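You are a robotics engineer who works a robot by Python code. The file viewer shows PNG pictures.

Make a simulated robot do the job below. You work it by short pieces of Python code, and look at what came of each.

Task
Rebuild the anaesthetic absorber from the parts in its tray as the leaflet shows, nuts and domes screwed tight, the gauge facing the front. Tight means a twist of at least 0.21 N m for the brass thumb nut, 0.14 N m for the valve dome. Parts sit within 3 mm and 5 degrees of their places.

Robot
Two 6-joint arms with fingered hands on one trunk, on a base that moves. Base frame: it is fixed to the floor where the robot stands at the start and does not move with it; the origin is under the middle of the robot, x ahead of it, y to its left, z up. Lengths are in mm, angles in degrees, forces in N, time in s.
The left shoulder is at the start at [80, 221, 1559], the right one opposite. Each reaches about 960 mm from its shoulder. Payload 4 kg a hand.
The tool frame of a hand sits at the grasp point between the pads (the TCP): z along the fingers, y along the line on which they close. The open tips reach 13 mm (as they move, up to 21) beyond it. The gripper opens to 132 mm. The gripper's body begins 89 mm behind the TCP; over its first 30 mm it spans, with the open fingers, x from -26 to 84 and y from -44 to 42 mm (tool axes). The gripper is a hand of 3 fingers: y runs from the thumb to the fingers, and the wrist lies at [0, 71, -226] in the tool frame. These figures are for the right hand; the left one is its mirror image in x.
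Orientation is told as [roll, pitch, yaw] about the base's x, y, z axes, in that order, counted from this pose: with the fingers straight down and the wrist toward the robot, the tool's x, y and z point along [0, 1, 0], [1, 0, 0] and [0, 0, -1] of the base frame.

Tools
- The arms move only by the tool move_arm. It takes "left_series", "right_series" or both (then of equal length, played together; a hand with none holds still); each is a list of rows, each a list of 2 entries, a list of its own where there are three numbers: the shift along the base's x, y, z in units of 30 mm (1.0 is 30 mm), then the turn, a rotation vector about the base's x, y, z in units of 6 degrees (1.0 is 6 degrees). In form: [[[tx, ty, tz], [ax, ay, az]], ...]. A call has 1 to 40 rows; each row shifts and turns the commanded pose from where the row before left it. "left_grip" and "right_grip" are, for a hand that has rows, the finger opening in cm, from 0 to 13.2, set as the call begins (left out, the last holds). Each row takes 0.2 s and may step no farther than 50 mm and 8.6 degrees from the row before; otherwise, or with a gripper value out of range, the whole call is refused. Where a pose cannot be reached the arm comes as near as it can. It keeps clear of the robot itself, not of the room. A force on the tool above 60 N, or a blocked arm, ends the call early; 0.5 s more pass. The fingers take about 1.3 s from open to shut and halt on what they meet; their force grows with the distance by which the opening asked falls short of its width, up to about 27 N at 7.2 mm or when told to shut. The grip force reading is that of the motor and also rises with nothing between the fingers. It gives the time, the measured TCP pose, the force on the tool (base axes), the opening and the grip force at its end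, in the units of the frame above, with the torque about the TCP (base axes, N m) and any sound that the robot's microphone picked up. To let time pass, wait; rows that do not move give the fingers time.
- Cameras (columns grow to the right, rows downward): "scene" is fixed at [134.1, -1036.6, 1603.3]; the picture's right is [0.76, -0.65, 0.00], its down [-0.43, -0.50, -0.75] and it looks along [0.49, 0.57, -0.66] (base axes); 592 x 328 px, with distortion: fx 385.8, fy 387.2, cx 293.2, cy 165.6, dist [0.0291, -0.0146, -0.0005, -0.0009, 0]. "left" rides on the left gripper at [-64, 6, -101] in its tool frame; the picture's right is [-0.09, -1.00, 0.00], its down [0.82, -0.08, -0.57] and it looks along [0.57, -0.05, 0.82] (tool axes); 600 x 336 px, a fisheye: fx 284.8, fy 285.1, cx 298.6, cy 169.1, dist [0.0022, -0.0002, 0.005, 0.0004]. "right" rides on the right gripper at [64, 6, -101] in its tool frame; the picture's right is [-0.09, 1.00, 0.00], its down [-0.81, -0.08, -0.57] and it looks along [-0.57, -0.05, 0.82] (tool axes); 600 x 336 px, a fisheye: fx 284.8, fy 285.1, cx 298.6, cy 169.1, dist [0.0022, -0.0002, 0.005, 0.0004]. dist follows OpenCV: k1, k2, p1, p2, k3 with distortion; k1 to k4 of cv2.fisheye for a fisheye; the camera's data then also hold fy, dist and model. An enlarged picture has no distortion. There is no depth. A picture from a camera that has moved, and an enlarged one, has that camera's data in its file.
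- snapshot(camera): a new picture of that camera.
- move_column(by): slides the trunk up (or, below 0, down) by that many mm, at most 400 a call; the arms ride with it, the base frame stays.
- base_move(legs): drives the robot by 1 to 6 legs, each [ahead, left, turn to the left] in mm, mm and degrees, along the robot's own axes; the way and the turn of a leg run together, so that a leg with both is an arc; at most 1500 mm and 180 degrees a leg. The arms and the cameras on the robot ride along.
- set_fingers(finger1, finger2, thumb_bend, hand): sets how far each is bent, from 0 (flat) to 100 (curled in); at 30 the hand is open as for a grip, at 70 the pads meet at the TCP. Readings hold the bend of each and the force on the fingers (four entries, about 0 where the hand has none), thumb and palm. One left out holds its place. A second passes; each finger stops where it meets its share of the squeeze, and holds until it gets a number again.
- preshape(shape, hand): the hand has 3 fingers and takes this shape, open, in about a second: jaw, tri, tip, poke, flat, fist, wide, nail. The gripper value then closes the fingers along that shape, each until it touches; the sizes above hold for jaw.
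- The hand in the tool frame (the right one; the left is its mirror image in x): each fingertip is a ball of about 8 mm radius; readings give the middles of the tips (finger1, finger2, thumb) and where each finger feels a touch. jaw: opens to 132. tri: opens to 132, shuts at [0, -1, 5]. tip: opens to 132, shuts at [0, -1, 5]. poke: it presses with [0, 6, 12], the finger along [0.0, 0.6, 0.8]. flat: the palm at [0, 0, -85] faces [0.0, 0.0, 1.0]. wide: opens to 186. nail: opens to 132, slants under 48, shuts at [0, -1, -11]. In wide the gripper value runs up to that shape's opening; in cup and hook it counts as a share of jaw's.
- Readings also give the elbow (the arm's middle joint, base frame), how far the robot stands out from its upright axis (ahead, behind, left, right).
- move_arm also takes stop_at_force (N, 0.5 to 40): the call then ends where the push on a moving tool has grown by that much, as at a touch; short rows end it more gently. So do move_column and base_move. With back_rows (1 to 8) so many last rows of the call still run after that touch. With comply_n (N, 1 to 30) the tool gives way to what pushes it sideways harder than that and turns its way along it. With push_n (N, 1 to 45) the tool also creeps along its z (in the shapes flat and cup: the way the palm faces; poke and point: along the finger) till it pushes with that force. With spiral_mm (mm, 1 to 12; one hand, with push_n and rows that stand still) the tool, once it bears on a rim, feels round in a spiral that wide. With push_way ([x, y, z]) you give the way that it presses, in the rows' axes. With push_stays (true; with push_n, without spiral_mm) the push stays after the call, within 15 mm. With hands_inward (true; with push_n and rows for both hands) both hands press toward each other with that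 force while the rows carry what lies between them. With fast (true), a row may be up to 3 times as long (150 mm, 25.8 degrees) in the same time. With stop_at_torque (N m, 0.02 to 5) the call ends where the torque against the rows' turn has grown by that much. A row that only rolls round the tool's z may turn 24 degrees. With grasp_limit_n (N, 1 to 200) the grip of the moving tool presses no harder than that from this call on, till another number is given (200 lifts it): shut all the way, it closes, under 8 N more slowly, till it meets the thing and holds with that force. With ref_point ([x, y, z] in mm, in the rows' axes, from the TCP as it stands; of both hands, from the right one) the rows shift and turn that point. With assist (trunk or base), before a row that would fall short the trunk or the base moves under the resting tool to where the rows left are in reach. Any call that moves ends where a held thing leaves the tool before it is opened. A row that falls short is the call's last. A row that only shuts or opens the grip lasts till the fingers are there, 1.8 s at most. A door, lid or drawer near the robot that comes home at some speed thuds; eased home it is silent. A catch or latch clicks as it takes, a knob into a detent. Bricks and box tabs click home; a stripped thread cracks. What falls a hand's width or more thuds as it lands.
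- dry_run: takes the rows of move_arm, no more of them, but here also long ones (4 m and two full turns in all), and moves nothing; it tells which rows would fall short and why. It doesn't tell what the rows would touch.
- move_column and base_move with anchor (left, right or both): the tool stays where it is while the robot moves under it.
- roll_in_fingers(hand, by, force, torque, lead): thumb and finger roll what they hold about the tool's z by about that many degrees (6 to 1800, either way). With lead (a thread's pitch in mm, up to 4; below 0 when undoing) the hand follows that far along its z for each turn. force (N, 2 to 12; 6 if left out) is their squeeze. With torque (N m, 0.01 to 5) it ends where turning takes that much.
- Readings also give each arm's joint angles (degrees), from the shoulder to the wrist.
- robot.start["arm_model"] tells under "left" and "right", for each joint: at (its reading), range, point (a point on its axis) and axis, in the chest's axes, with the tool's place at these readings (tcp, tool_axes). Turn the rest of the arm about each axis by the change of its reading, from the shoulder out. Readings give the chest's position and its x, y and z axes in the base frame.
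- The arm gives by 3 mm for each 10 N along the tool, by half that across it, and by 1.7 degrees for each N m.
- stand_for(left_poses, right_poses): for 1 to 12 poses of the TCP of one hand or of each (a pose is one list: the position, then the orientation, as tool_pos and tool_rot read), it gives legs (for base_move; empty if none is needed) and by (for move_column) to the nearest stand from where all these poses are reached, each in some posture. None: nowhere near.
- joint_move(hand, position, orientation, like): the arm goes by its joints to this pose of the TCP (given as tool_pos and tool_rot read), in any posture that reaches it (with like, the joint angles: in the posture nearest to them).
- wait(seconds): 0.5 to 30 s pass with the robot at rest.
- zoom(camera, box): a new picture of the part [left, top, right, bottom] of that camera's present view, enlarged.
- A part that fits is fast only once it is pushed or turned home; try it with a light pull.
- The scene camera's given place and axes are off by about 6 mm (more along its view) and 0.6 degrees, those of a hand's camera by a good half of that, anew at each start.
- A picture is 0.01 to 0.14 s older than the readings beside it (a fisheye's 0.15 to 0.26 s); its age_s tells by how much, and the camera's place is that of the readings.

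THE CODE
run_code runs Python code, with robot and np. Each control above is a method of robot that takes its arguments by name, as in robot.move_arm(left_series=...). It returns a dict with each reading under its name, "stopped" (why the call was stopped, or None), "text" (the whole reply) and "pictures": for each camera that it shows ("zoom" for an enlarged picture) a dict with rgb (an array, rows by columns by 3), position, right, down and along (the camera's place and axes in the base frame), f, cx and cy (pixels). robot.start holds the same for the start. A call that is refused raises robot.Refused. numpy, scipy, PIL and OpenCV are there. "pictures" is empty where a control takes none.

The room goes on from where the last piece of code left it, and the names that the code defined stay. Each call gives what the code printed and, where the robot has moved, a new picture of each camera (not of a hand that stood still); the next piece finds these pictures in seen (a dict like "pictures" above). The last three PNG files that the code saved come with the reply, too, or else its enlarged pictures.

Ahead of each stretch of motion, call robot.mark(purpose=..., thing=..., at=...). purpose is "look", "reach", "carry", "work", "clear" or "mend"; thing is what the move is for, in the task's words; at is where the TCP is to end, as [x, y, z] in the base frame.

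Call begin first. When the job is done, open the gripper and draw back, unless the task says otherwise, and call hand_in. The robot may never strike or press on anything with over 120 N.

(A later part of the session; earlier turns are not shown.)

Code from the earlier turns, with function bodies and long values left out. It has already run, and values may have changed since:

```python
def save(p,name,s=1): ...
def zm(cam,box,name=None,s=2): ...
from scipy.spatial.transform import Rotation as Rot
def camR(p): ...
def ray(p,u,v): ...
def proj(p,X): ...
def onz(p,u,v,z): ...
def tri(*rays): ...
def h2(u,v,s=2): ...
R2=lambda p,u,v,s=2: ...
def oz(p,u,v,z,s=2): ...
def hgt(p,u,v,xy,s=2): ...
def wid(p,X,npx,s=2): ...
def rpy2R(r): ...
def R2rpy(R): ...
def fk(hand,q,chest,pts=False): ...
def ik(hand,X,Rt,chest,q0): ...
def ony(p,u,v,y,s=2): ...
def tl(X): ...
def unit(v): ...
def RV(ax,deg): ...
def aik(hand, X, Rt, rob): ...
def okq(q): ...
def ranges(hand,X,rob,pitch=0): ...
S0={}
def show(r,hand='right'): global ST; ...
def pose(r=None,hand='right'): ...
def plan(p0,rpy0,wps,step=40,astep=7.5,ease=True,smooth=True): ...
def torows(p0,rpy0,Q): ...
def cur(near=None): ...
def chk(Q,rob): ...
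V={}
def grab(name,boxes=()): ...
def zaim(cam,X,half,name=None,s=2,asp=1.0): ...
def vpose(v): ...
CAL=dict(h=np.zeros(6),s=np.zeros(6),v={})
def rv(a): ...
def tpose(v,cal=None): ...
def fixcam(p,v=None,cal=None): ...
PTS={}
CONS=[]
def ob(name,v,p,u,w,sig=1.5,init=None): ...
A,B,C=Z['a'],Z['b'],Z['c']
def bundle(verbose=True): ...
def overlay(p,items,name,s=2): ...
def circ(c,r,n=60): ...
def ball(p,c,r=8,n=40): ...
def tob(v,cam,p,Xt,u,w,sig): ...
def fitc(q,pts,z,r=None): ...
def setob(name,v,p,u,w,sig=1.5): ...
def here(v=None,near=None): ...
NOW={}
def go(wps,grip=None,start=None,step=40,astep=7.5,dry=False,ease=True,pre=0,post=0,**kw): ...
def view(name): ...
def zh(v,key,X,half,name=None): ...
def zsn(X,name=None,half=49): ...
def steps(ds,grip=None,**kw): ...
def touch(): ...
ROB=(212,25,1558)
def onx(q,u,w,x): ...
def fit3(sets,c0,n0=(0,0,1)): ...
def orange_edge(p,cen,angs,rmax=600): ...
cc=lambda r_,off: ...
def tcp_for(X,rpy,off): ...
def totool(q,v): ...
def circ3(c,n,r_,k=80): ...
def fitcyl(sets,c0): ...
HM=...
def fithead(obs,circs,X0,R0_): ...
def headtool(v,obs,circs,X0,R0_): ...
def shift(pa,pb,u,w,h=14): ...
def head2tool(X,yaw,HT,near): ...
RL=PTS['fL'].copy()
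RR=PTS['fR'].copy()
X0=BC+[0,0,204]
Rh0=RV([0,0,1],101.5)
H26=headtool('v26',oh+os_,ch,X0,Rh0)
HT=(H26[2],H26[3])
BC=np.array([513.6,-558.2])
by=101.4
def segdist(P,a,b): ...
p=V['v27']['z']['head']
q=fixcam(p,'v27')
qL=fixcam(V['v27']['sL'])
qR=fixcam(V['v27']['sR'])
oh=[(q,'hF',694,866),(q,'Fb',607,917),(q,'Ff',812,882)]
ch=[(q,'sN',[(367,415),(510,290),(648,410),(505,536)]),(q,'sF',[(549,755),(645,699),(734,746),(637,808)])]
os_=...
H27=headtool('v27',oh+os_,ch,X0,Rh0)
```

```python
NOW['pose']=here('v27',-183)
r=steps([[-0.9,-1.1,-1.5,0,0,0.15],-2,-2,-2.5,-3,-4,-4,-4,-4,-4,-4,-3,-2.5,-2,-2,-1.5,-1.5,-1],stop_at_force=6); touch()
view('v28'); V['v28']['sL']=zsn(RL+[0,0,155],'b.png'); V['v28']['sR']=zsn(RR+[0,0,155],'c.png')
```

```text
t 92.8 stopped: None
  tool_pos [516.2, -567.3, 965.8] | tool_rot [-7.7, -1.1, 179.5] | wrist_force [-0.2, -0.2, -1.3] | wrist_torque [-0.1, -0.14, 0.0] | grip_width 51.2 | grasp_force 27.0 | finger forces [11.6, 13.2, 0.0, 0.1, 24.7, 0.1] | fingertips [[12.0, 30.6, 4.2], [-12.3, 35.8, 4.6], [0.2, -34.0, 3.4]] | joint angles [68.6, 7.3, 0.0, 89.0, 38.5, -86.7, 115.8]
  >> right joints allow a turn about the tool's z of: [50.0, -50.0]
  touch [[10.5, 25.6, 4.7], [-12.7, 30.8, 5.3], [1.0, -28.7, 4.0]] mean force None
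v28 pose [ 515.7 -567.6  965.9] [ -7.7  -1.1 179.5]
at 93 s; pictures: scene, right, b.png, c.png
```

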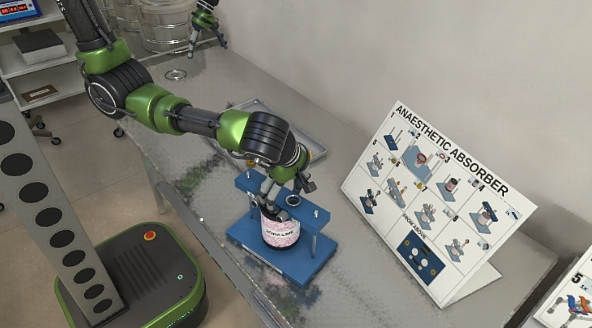

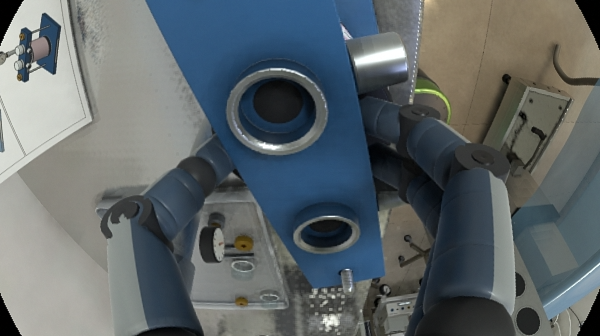

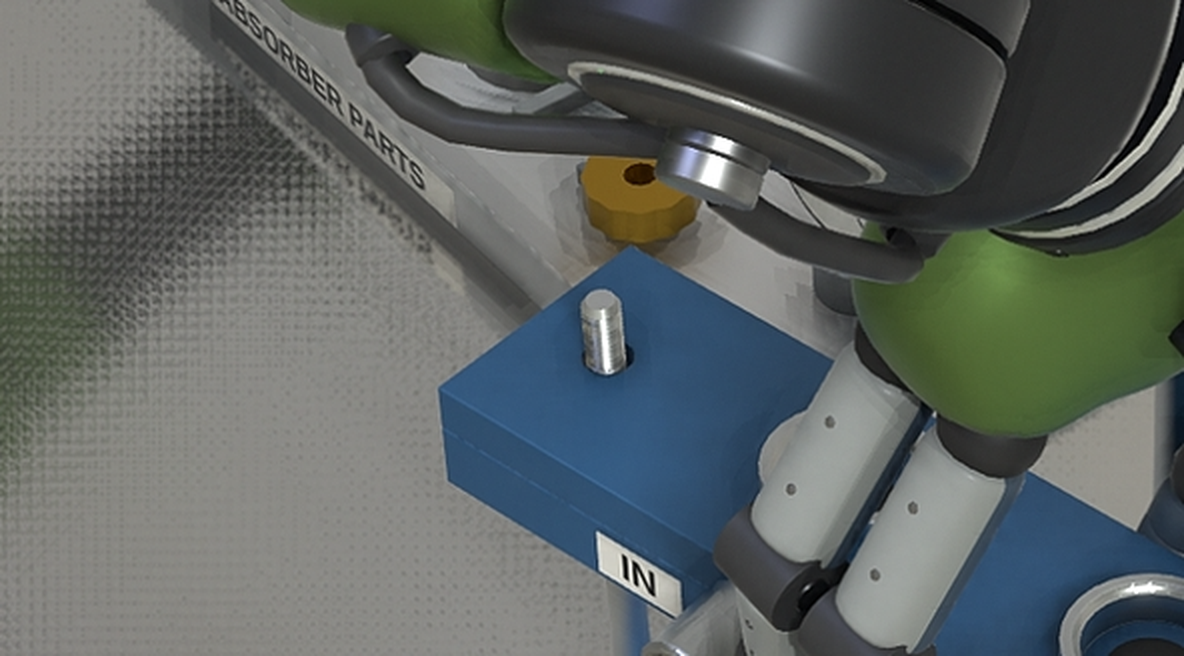

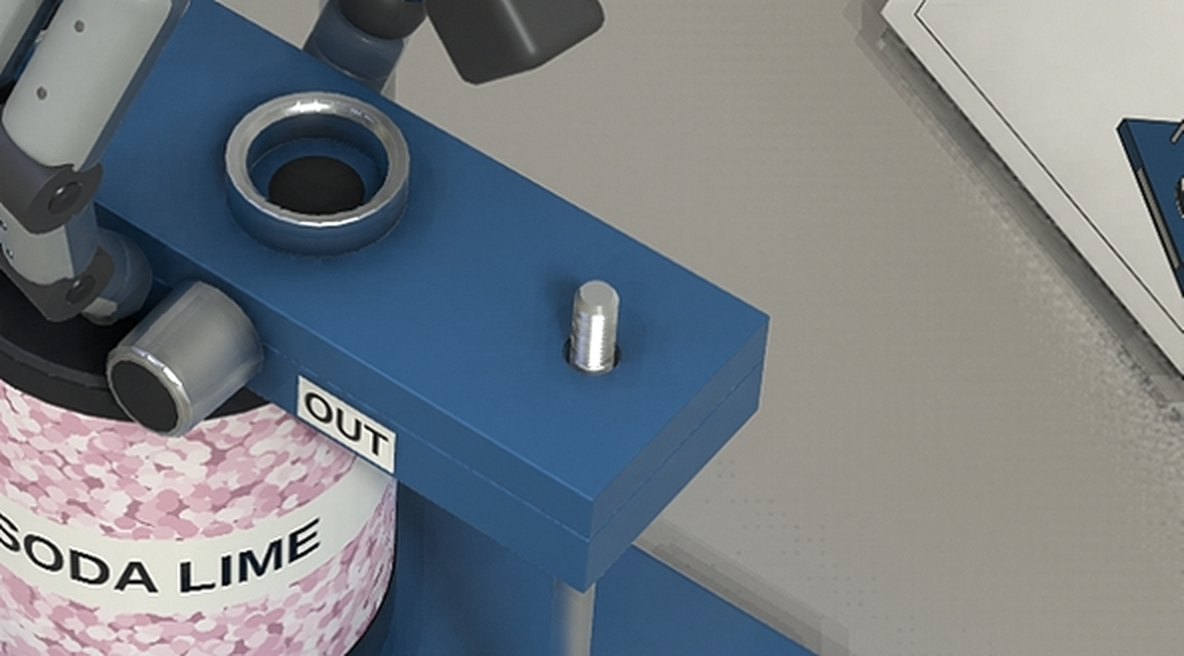

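```python
robot.mark(purpose='work',thing='absorber head',at=[516,-567.5,964])
r=steps([-1.3,-1.3,0,0],stop_at_force=10); touch()
robot.mark(purpose='clear',thing='absorber head',at=[510,-567,1040])
r=steps([1.5,1.5],grip=7.0); touch()
view('v29'); V['v29']['sL']=zsn(RL+[0,0,155],'b.png'); V['v29']['sR']=zsn(RR+[0,0,155],'c.png')
N1=PTS['nut1'].copy(); print(N1); p0,r0=NOW['pose']; print(p0,r0)
wp=[((p0[0]-1,p0[1]-1,1005),r0),((505,-545,1045),(-4,0,-180)),((560,-380,1030),(0,0,-170)),((670,-130,935),(0,0,-153)),((N1[0],N1[1],862),(0,0,-148))]
go(wp,dry=True)
```

```text
t 93.8 stopped: None
  tool_pos [515.6, -567.9, 965.0] | tool_rot [-7.6, -0.8, 179.5] | wrist_force [0.3, -0.6, 3.7] | wrist_torque [-0.09, -0.21, 0.0] | grip_width 51.6 | grasp_force 27.4 | finger forces [11.3, 13.6, 0.0, 0.0, 25.1, 0.0] | fingertips [[12.0, 30.9, 4.5], [-12.3, 35.8, 4.6], [0.2, -34.0, 3.4]] | joint angles [68.8, 7.2, 0.0, 88.8, 38.7, -86.5, 115.5]
  >> right joints allow a turn about the tool's z of: [50.0, -50.0]
  touch [[11.2, 26.8, 5.7], [-11.5, 31.6, 4.8], [1.0, -28.6, 4.7]] mean force [0.11, -0.87, 2.77]
t 94.8 stopped: None
  tool_pos [515.5, -565.5, 962.6] | tool_rot [-7.7, -1.3, 179.5] | wrist_force [-0.5, -0.5, -0.5] | wrist_torque [0.0, 0.02, -0.02] | grip_width 69.8 | grasp_force 0.0 | finger forces [0.0, 0.1, 0.0, 0.0, 0.1, 0.1] | fingertips [[12.1, 41.5, 5.2], [-12.8, 45.1, 4.7], [-0.1, -42.9, 3.3]] | joint angles [68.5, 7.2, 0.0, 88.7, 38.4, -86.5, 115.8]
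  >> right joints allow a turn about the tool's z of: [50.0, -50.0]
  touch None mean force None
v29 pose [ 515.5 -566.7  963.3] [ -7.7  -1.3 179.5]
[702.8 -16.9 820.3]
[ 517.1 -568.3  964.2] [  -7.5   -1.2 -180.4]
[ 517. -569.  983.   -8.   -1. -180.] [ 68.   8.   0.  91.  38. -89. 118.] 557 
[ 513. -565. 1021.   -7.   -1. -180.] [ 68.   7.   0.  98.  38. -94. 121.] 527 
[ 505. -540. 1045.   -4.    0. -180.] [ 68.   2.   0. 108.  38. -95. 122.] 482 
[ 513. -502. 1043.   -2.    0. -178.] [ 64.  -3.   0. 114.  37. -93. 123.] 456 
[ 526. -466. 1040.   -1.    0. -176.] [ 59.  -7.   0. 118.  35. -91. 124.] 437 
[ 540. -430. 1036.   -0.    0. -173.] [ 54. -11.   0. 120.  34. -88. 125.] 424 
[ 554. -394. 1032.   -0.    0. -171.] [ 47. -13.   0. 122.  32. -85. 128.] 415 
[ 568. -359. 1026.    0.    0. -169.] [ 40. -16.   0. 123.  31. -81. 131.] 411 
[ 583. -324. 1018.    0.    0. -166.] [ 33. -17.   0. 122.  28. -77. 134.] 413 
[ 599. -290. 1007.    0.    0. -164.] [ 25. -17.   0. 121.  26. -74. 138.] 420 
[ 615. -257.  995.    0.    0. -161.] [ 18. -17.   0. 118.  24. -70. 141.] 433 
[ 630. -225.  981.    0.    0. -159.] [ 11. -16.   0. 115.  22. -66. 145.] 449 
[ 645. -192.  966.    0.    0. -157.] [  5. -14.   0. 111.  20. -63. 148.] 468 
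[ 659. -160.  950.    0.    0. -155.] [ -1. -12.   0. 107.  18. -59. 151.] 489 
[ 671. -127.  934.    0.    0. -153.] [ -7.  -9.   0. 102.  16. -56. 155.] 511 
[ 681.  -95.  915.    0.    0. -151.] [-11.  -7.   0.  96.  14. -52. 158.] 536 
[ 691.  -63.  895.    0.    0. -150.] [-16.  -4.   0.  90.  12. -48. 161.] 562 
[ 699.  -32.  873.    0.    0. -149.] [-20.  -0.   0.  82.  11. -43. 163.] 590 
[ 703.  -17.  862.    0.    0. -148.] [-22.   2.   0.  78.  10. -41. 165.] 605 
19 every row is in reach
right fingertips at the last pose, as now bent (base frame): [[672.0, -48.0, 856.0], [657.0, -29.0, 856.0], [738.0, 7.0, 857.0]]
at 95 s; pictures: scene, right, b.png, c.png
```

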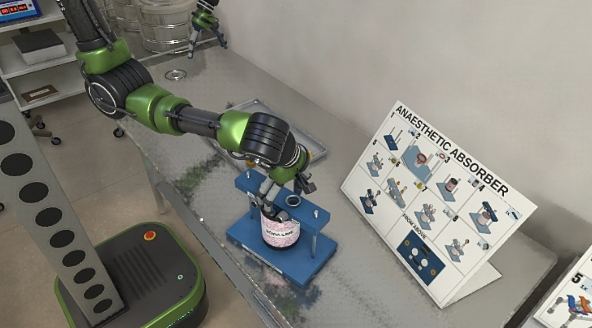

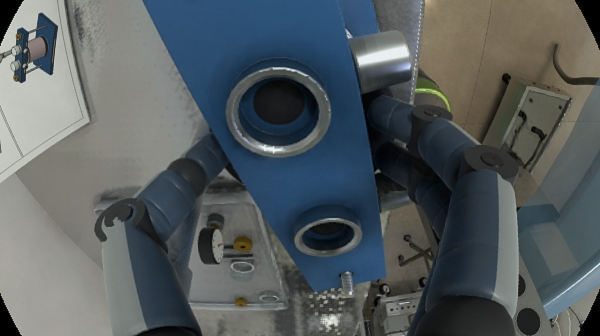

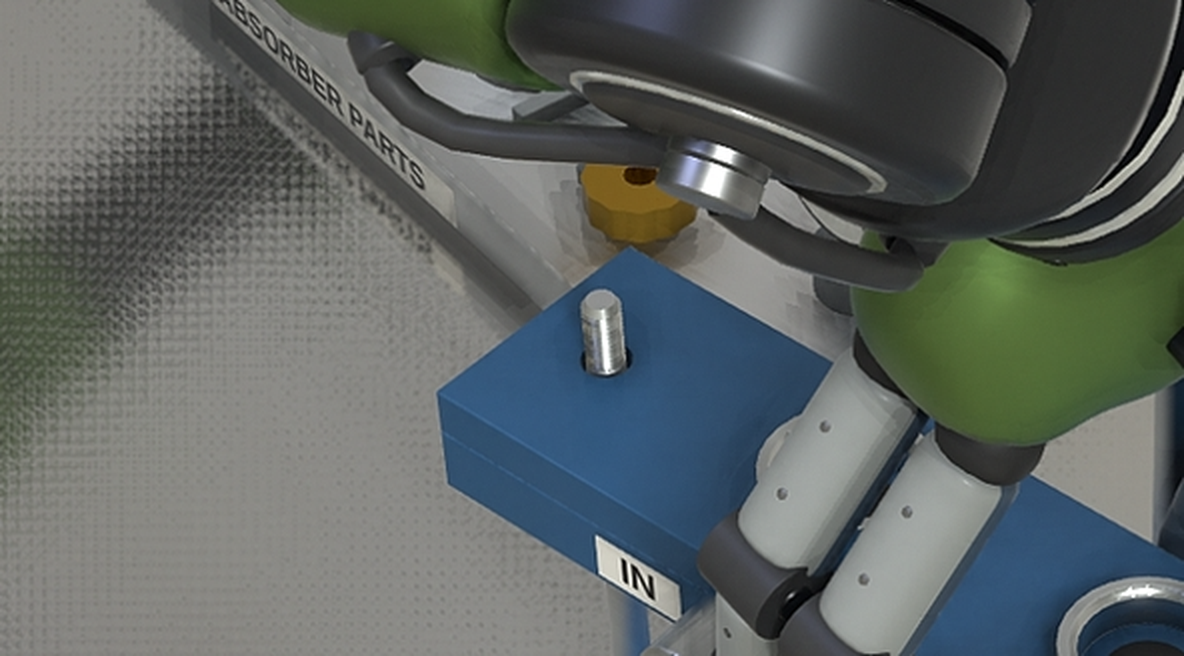

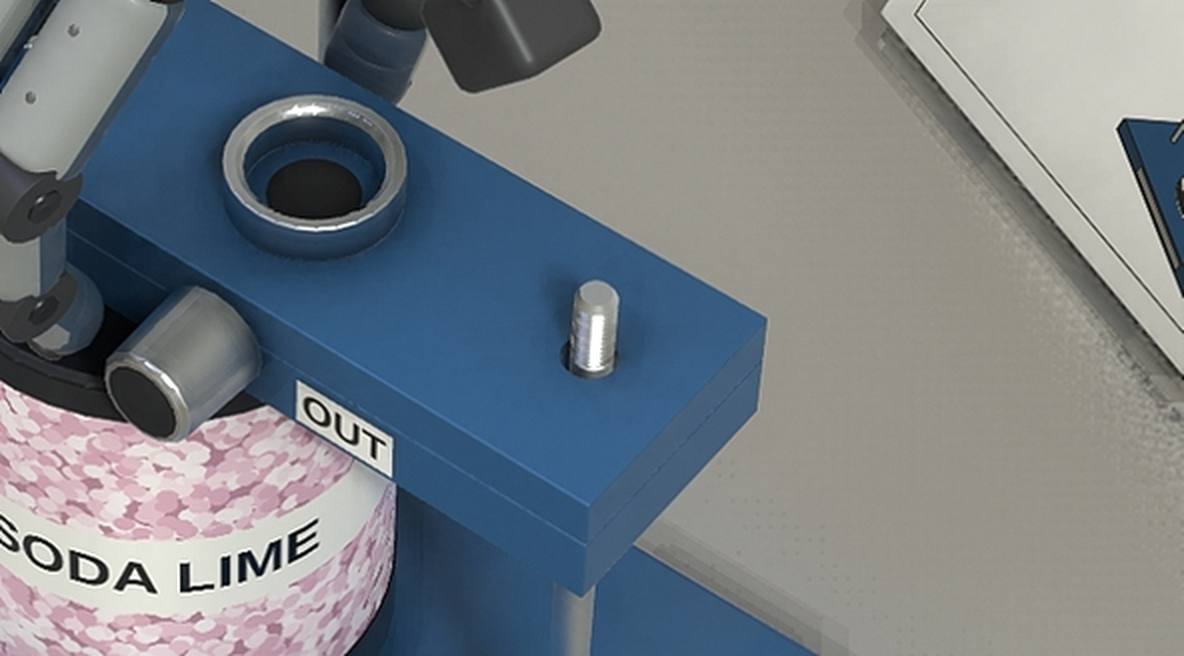

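```python
robot.mark(purpose='reach',thing='brass thumb nut',at=[N1[0],N1[1],820])
r=go(wp)
r=show(robot.preshape(shape='tip',hand='right'))
r=go([((N1[0],N1[1],838),(0,0,-148))],grip=3.9,step=5,ease=False)
view('v30'); p=zh('v30','nut',N1,110,'a.png'); V['v30']['scene']=zsn(N1+[0,0,15],'b.png'); s_head=zsn(np.r_[BC,965],'c.png',62)
```

```text
t 99.8 stopped: None
  tool_pos [701.4, -17.4, 863.6] | tool_rot [0.1, 0.0, -148.2] | wrist_force [0.3, -0.1, -0.3] | wrist_torque [0.02, 0.01, -0.01] | grip_width 69.5 | grasp_force 0.0 | finger forces [0.0, 0.0, 0.0, 0.0, 0.1, 0.0] | fingertips [[11.8, 42.8, 4.8], [-11.4, 44.3, 4.8], [0.4, -44.6, 3.9]] | joint angles [-22.0, 1.1, 0.0, 79.2, 9.5, -41.0, 165.2]
  >> right joints allow a turn about the tool's z of: [0.0, -340.0]
  cmd [ 702.8  -16.9  862.     0.     0.  -148. ]
t 100.7 stopped: None
  tool_pos [701.2, -17.6, 863.6] | tool_rot [0.1, 0.0, -148.2] | wrist_force [0.5, -0.2, 0.0] | wrist_torque [-0.03, -0.01, 0.01] | grip_width 131.1 | grasp_force 0.0 | finger forces [0.0, 0.1, 0.1, 0.0, 0.0, 0.0] | fingertips [[12.2, 73.2, 5.0], [-12.6, 73.4, 5.3], [-0.7, -75.3, 3.9]] | joint angles [-22.0, 1.1, 0.0, 79.2, 9.5, -41.0, 165.2]
t 102.4 stopped: None
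  tool_pos [700.4, -17.0, 836.4] | tool_rot [0.0, -0.2, -148.2] | wrist_force [-0.4, 0.8, 0.3] | wrist_torque [-0.05, 0.02, 0.02] | grip_width 42.4 | grasp_force 10.2 | finger forces [0.0, 0.1, 0.1, 0.0, 0.0, 0.0] | fingertips [[11.8, 29.8, 4.3], [-12.4, 29.2, 5.1], [-0.3, -30.2, 3.4]] | joint angles [-22.0, 2.7, 0.0, 72.8, 10.5, -36.4, 164.0]
  >> right joints allow a turn about the tool's z of: [0.0, -340.0]
  cmd [ 702.8  -16.9  838.     0.     0.  -148. ]
v30 pose [700.5 -17.1 836.9] [   0.    -0.1 -148.1]
at 103 s; pictures: scene, right, a.png, b.png, c.png
```

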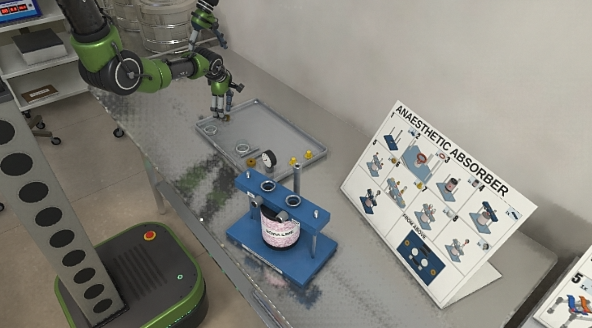

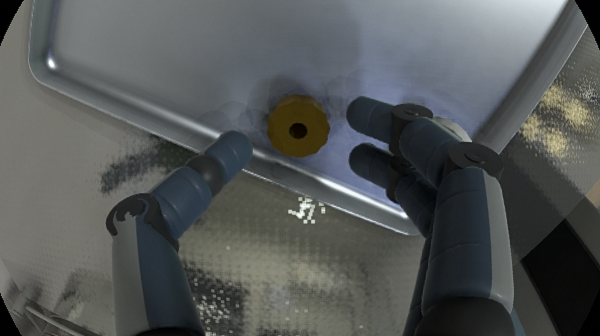

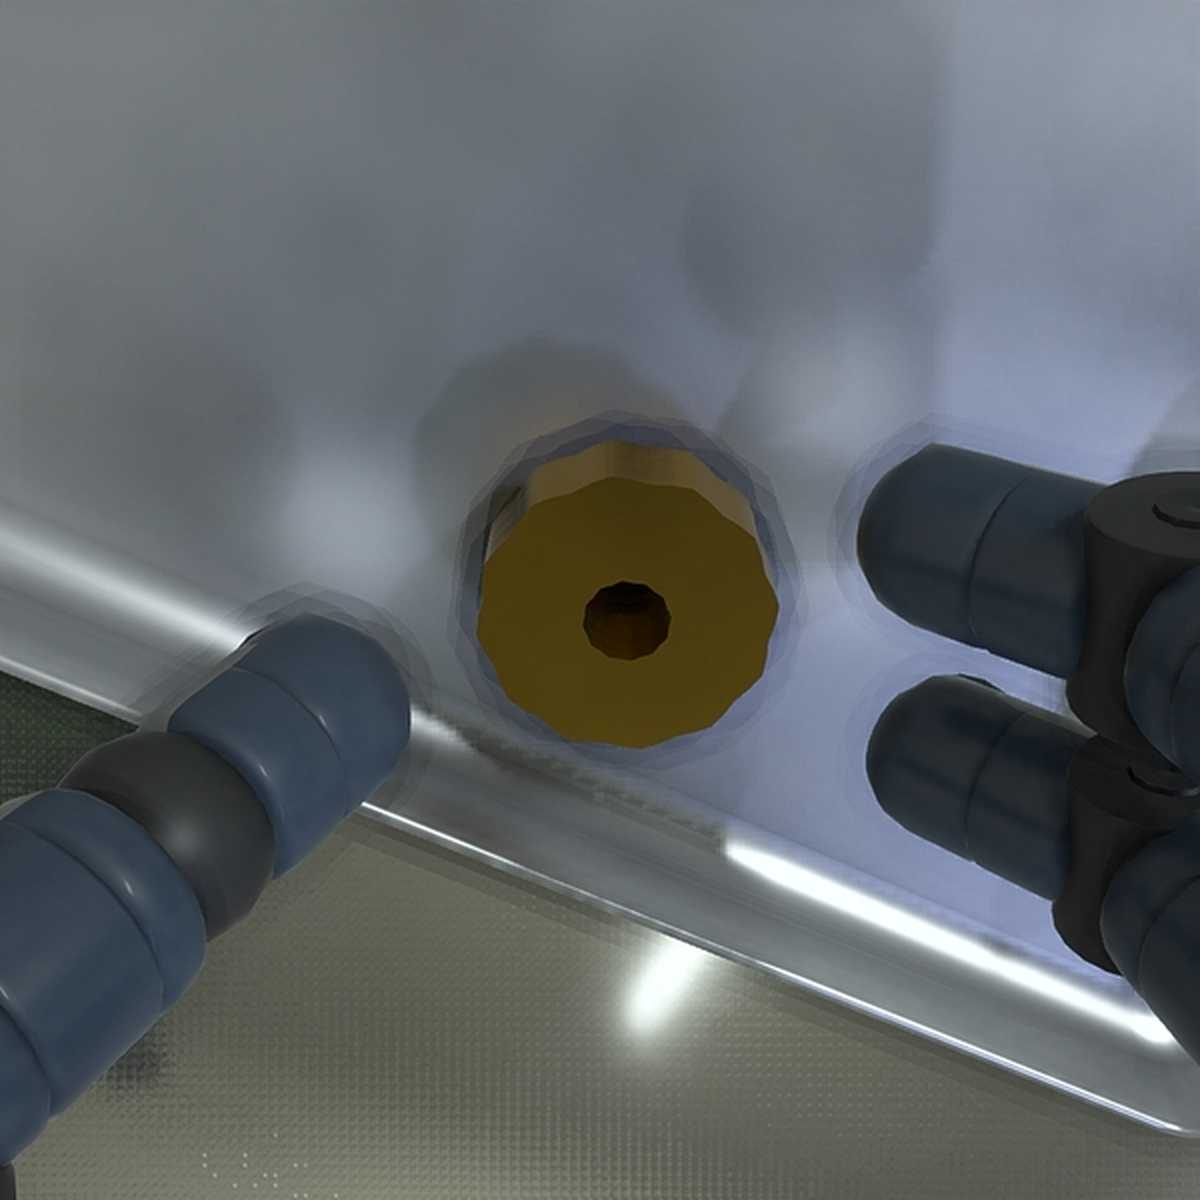

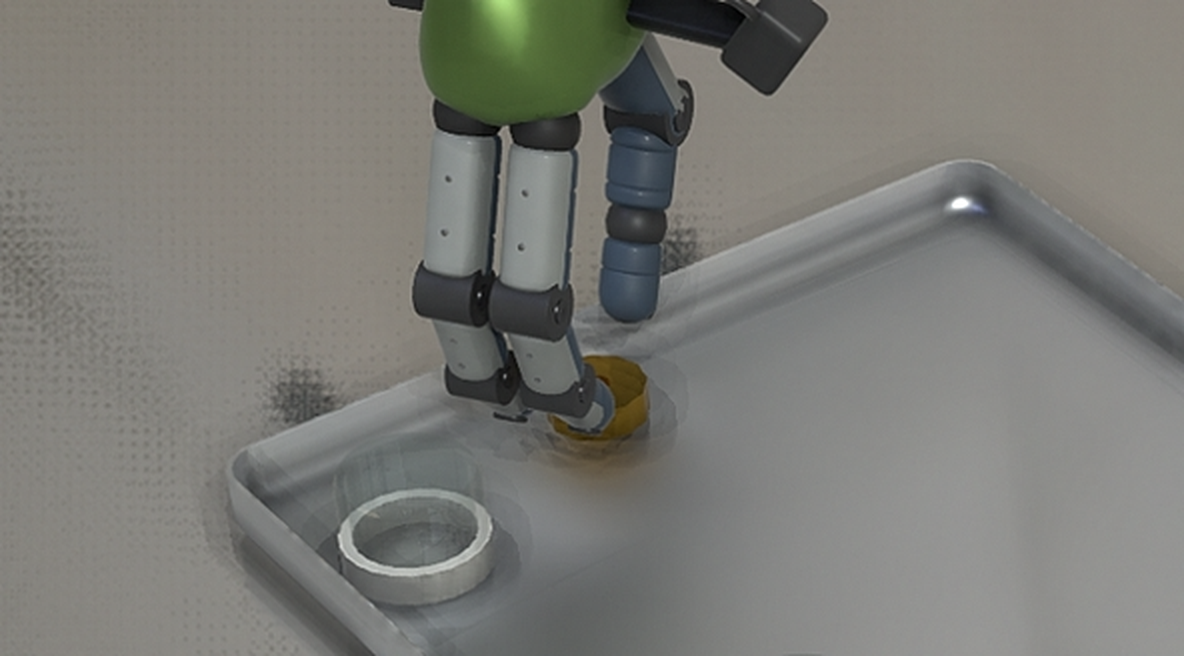

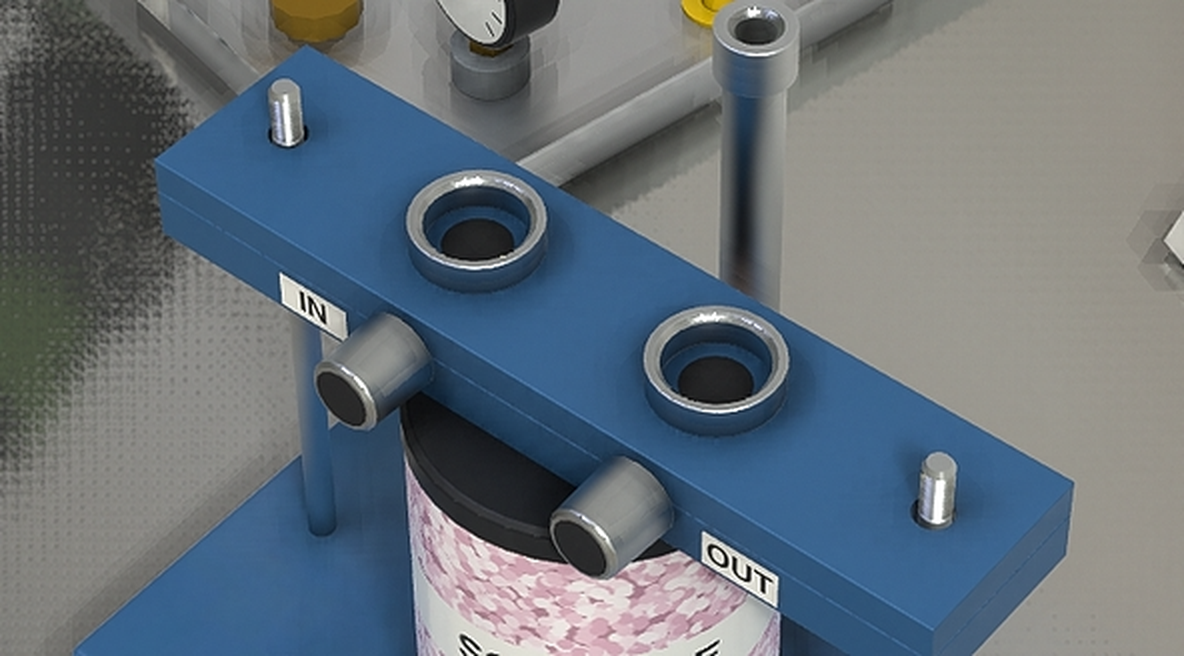

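```python
p=V['v30']['z']['nut']; q=fixcam(p,'v30'); X,R=tpose('v30')
for z in (819,820.3,821.5): c_=fitc(q,[(477,630),(780,606),(639,748),(620,477),(509,711),(716,729),(543,500),(698,488)],z); print(c_[:3],R.T@(oz(q,626,621,z)-X))
nt=oz(q,626,621,820.3); print('nut',nt,'rim',oz(q,400,818,823),oz(q,1100,1108,823))
d=nt-R@np.array([0,1.0,0])-X; d[2]=0; print(d)
NOW['pose']=here('v30',-148)
r=steps([list(d*.6+[0,0,-4]),list(d*.4+[0,0,-5]),-4,-3.3],grip=3.6,stop_at_force=3); touch()
r=steps([0],grip=1.5,grasp_limit_n=10); touch()
view('v31'); p=zh('v31','nut',N1,90,'a.png')
```

```text
(array([700.8, -16.4, 819. ]), np.float64(15.6), 0.64) [-0.2 -0.8 17.9]
(array([701.1, -17. , 820.3]), np.float64(15.44), 0.63) [ 0.5 -0.7 16.6]
(array([701.4, -17.5, 821.5]), np.float64(15.28), 0.63) [ 1.1 -0.7 15.4]
nut [701.3 -17.2 820.3] rim [713.3  13.7 823. ] [616.8  16.8 823. ]
[1.7 0.5 0. ]
t 103.8 stopped: None
  tool_pos [704.1, -15.5, 820.1] | tool_rot [0.0, 0.0, -148.2] | wrist_force [0.0, 0.1, 0.0] | wrist_torque [-0.01, 0.0, 0.01] | grip_width 35.4 | grasp_force 0.0 | finger forces [0.0, 0.1, 0.1, 0.0, 0.1, 0.0] | fingertips [[12.0, 25.3, 5.3], [-12.0, 25.1, 4.5], [0.7, -27.0, 3.9]] | joint angles [-22.1, 4.1, 0.0, 68.2, 11.3, -33.1, 163.0]
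  >> right joints allow a turn about the tool's z of: [0.0, -130.0]
  touch None mean force None
t 105.1 stopped: None
  tool_pos [704.3, -15.5, 819.9] | tool_rot [0.0, 0.0, -148.2] | wrist_force [-0.4, 0.0, -0.2] | wrist_torque [0.03, -0.01, 0.01] | grip_width 21.9 | grasp_force 6.8 | finger forces [3.2, 3.1, 0.1, 0.1, 6.1, 0.1] | fingertips [[12.4, 19.8, 5.3], [-11.7, 17.9, 5.5], [0.8, -18.3, 3.6]] | joint angles [-22.1, 4.1, 0.0, 68.1, 11.3, -33.0, 163.0]
  >> right joints allow a turn about the tool's z of: [0.0, -130.0]
  touch [[7.0, 15.1, 4.1], [-6.8, 14.2, 5.2], [0.1, -12.6, 3.8]] mean force [-0.05, -0.18, 0.03]
v31 pose [703.5 -15.  820.1] [  -0.1   -0.  -148.2]
at 105 s; pictures: scene, right, a.png
```

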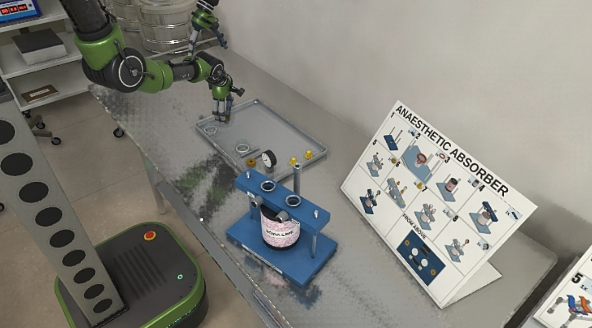

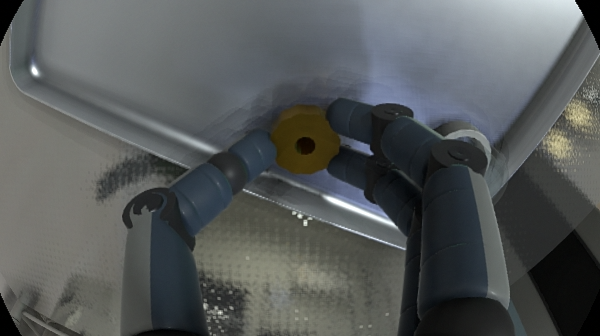

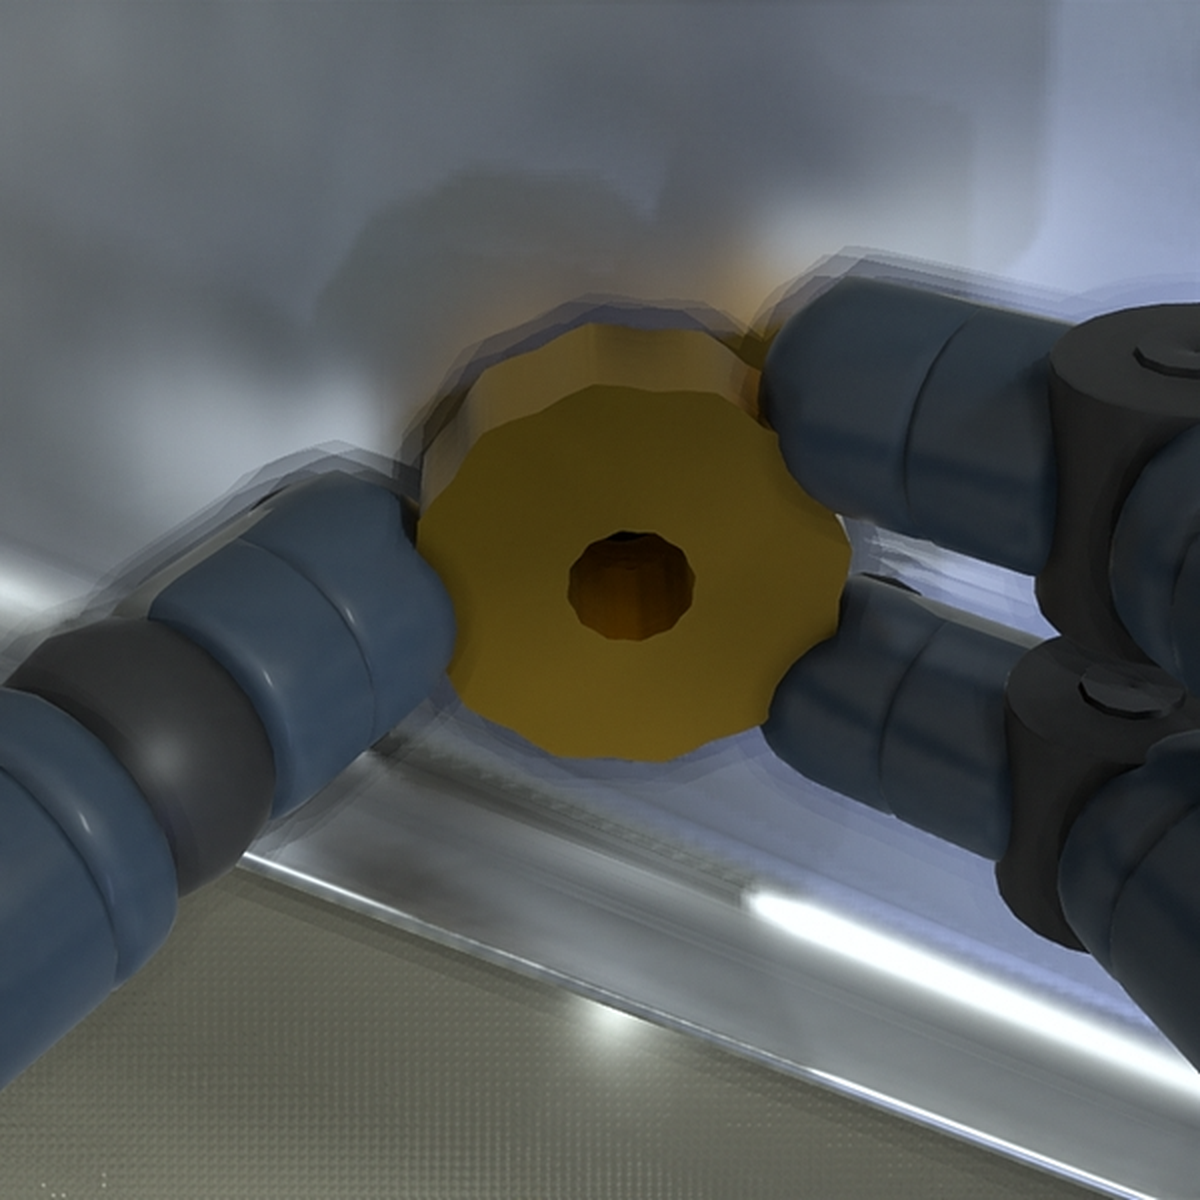

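```python
qt=fixcam(V['v31']['z']['nut'],'tool'); NT=oz(qt,631,586,-0.2); print('nut top in tool',NT)
NOW['pose']=here('v31',-148)
TL=np.array([494.0,-460.6,987.3]); TR=np.array([532.9,-655.8,987.3])
rp=(0,0,-152); T=tcp_for(TL+[0,0,23],rp,NT); print(T)
wp=[((700,-22,865),(0,0,-148)),((620,-220,985),(0,0,-150)),((512,-420,1035),(0,0,-152)),(T,rp)]
Q=plan(*NOW['pose'],wp,36,7.5); print([okq(aik('right',q_[:3],rpy2R(q_[3:]),ROB)[0]) for q_ in Q]); print(robot.dry_run(right_series=torows(*NOW['pose'],Q))['text'])
```

```text
nut top in tool [ 1.7  2.4 -0.2]
[ 495.3 -457.9 1010.1]
[np.True_, np.True_, np.True_, np.True_, np.True_, np.True_, np.True_, np.True_, np.True_, np.True_, np.True_, np.True_, np.True_, np.True_, np.True_, np.True_, np.True_, np.True_]
every row is in reach
right fingertips at the last pose, as now bent (base frame): [[484.0, -478.0, 1006.0], [474.0, -456.0, 1006.0], [512.0, -449.0, 1007.0]]
at 105 s; pictures: scene
```

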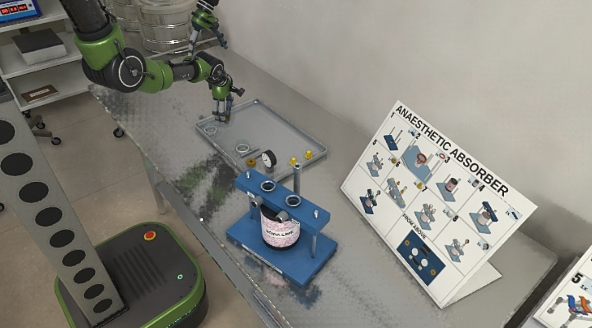

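```python
robot.mark(purpose='carry',thing='brass thumb nut',at=[T[0],T[1],1001])
r=go(wp,step=36); touch()
view('v32'); p=zh('v32','nut',TL+[0,0,12],90,'a.png'); V['v32']['scene']=zsn(TL+[0,0,10],'b.png')
```

```text
t 109.9 stopped: None
  tool_pos [495.2, -458.4, 1009.7] | tool_rot [0.2, -0.1, -151.6] | wrist_force [-0.2, 0.4, 0.0] | wrist_torque [0.01, 0.01, -0.02] | grip_width 21.3 | grasp_force 7.0 | finger forces [3.8, 3.9, 0.0, 0.0, 6.7, 0.0] | fingertips [[12.4, 19.8, 5.3], [-11.7, 17.9, 5.5], [0.8, -18.3, 3.6]] | joint angles [64.3, -7.8, 0.0, 113.3, 41.3, -103.2, 97.9]
  >> right joints allow a turn about the tool's z of: [70.0, -20.0]
  cmd [ 495.3 -457.9 1010.1    0.     0.  -152. ]
  touch [[8.5, 14.6, 4.9], [-7.1, 14.0, 5.0], [0.5, -12.2, 4.1]] mean force None
v32 pose [ 495.2 -458.6 1010.4] [   0.2   -0.1 -151.6]
at 110 s; pictures: scene, right, a.png, b.png
```

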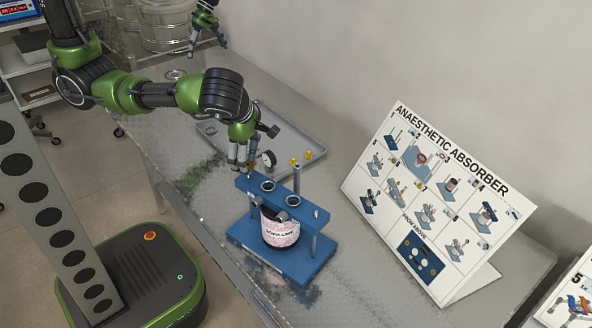

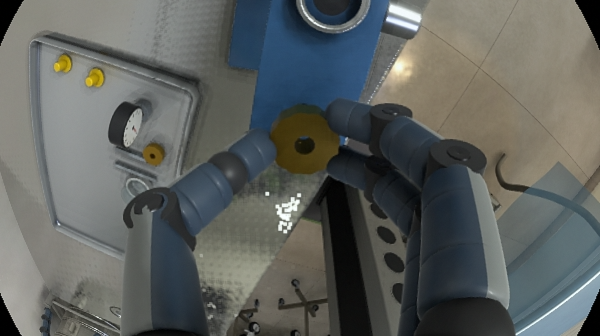

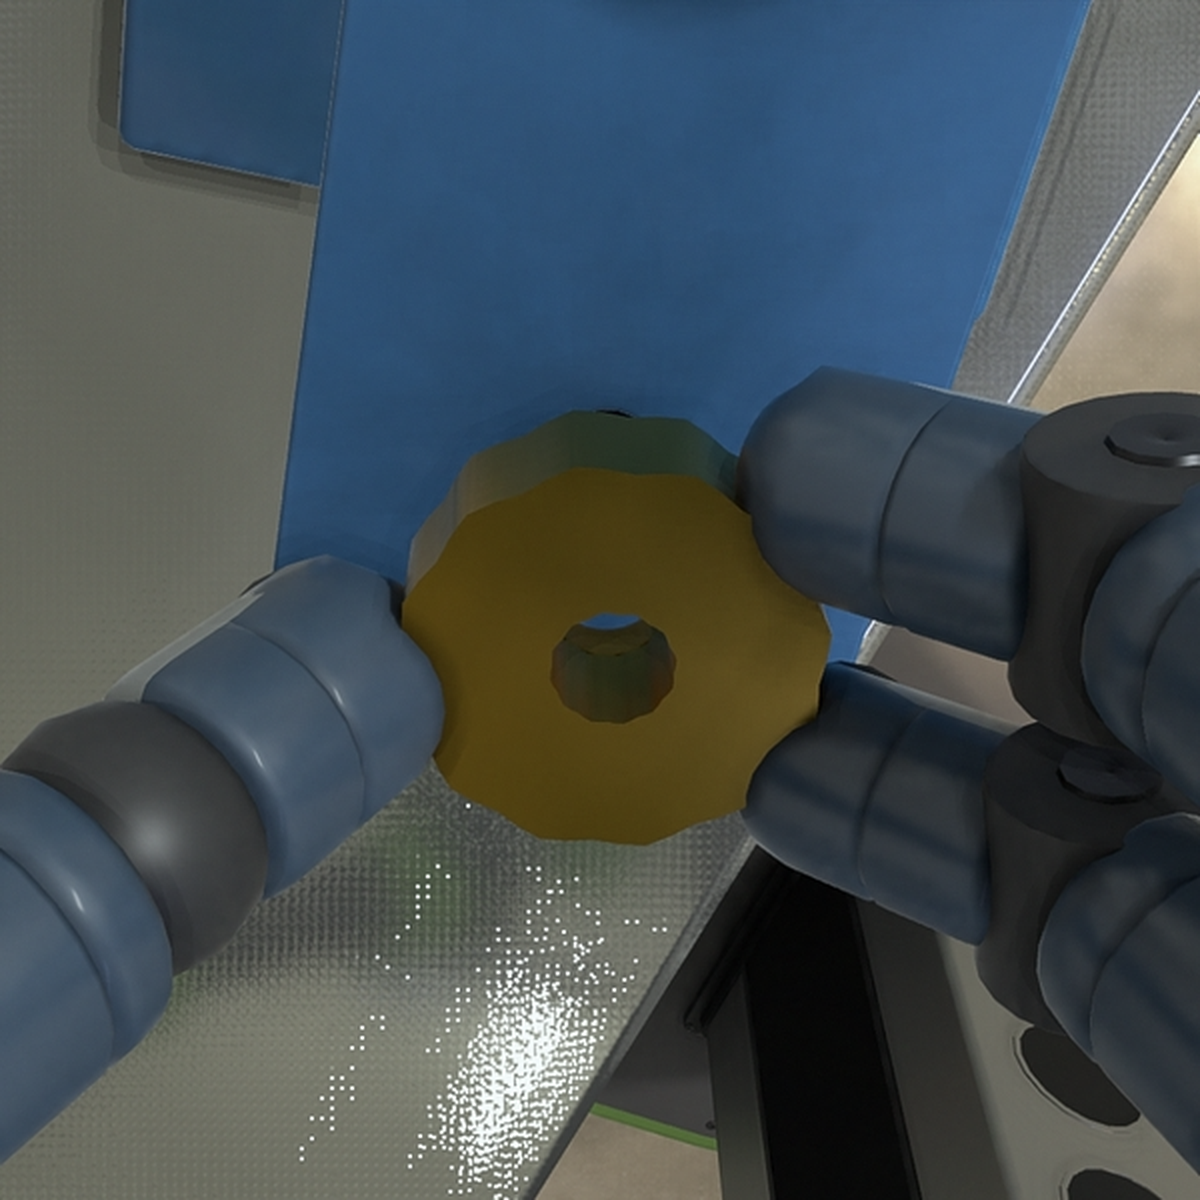

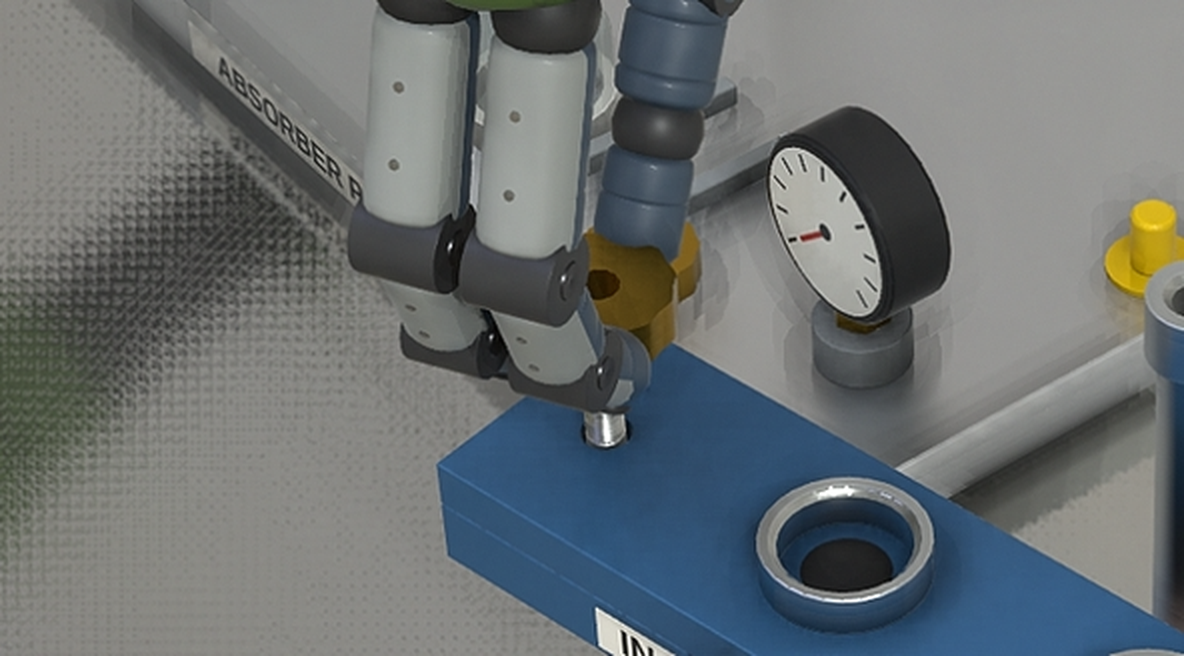

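```python
z32=V['v32']['z']; p=z32['nut']
qh=fixcam(s_head)
Xh,Rh,e=fithead([(qh,'Ff',154,161),(qh,'Fb',306,44),(qh,'Nb',1074,483),(qh,'Nf',934,632),(qh,'Ff0',162,232),(qh,'Nb0',1067,555)],[(qh,'sF',[(406,219),(477,170),(548,219),(477,270)]),(qh,'sN',[(643,360),(716,306),(790,360),(716,417)])],np.r_[BC,970],RV([0,0,1],101.4))
print('head',Xh,Rot.from_matrix(Rh).as_euler('xyz',degrees=True),e)
print('hole tops',hgt(qh,288,135,TL),hgt(qh,933,516,TR))
ob('cBL','v32',p,119,148,3)
ps=zh('v32','seat',(506,-522,978),50,'a.png'); pt=zh('v32','tray',(690,-310,830),70,'b.png')
q=fixcam(p,'v32'); qs=fixcam(V['v32']['scene'])
print('nut top',tri(ray(q,*h2(614,668)),ray(qs,*h2(602,284))))
print('in tool',oz(fixcam(p,'tool'),614,668,-0.2),'hole edge',oz(q,612,409,970))
```

```text
head [ 514.  -557.3  969.7] [ -0.4  -0.3 101.1] 0.25
hole tops [ 493.9 -460.5  971.1] [ 532.8 -655.7  968.9]
nut top (array([ 494.6, -462.3, 1011.5]), [0.4, 0.4])
in tool [ 2.   2.3 -0.2] hole edge [ 494.7 -464.3  970. ]
at 110 s; pictures: a.png, b.png
```

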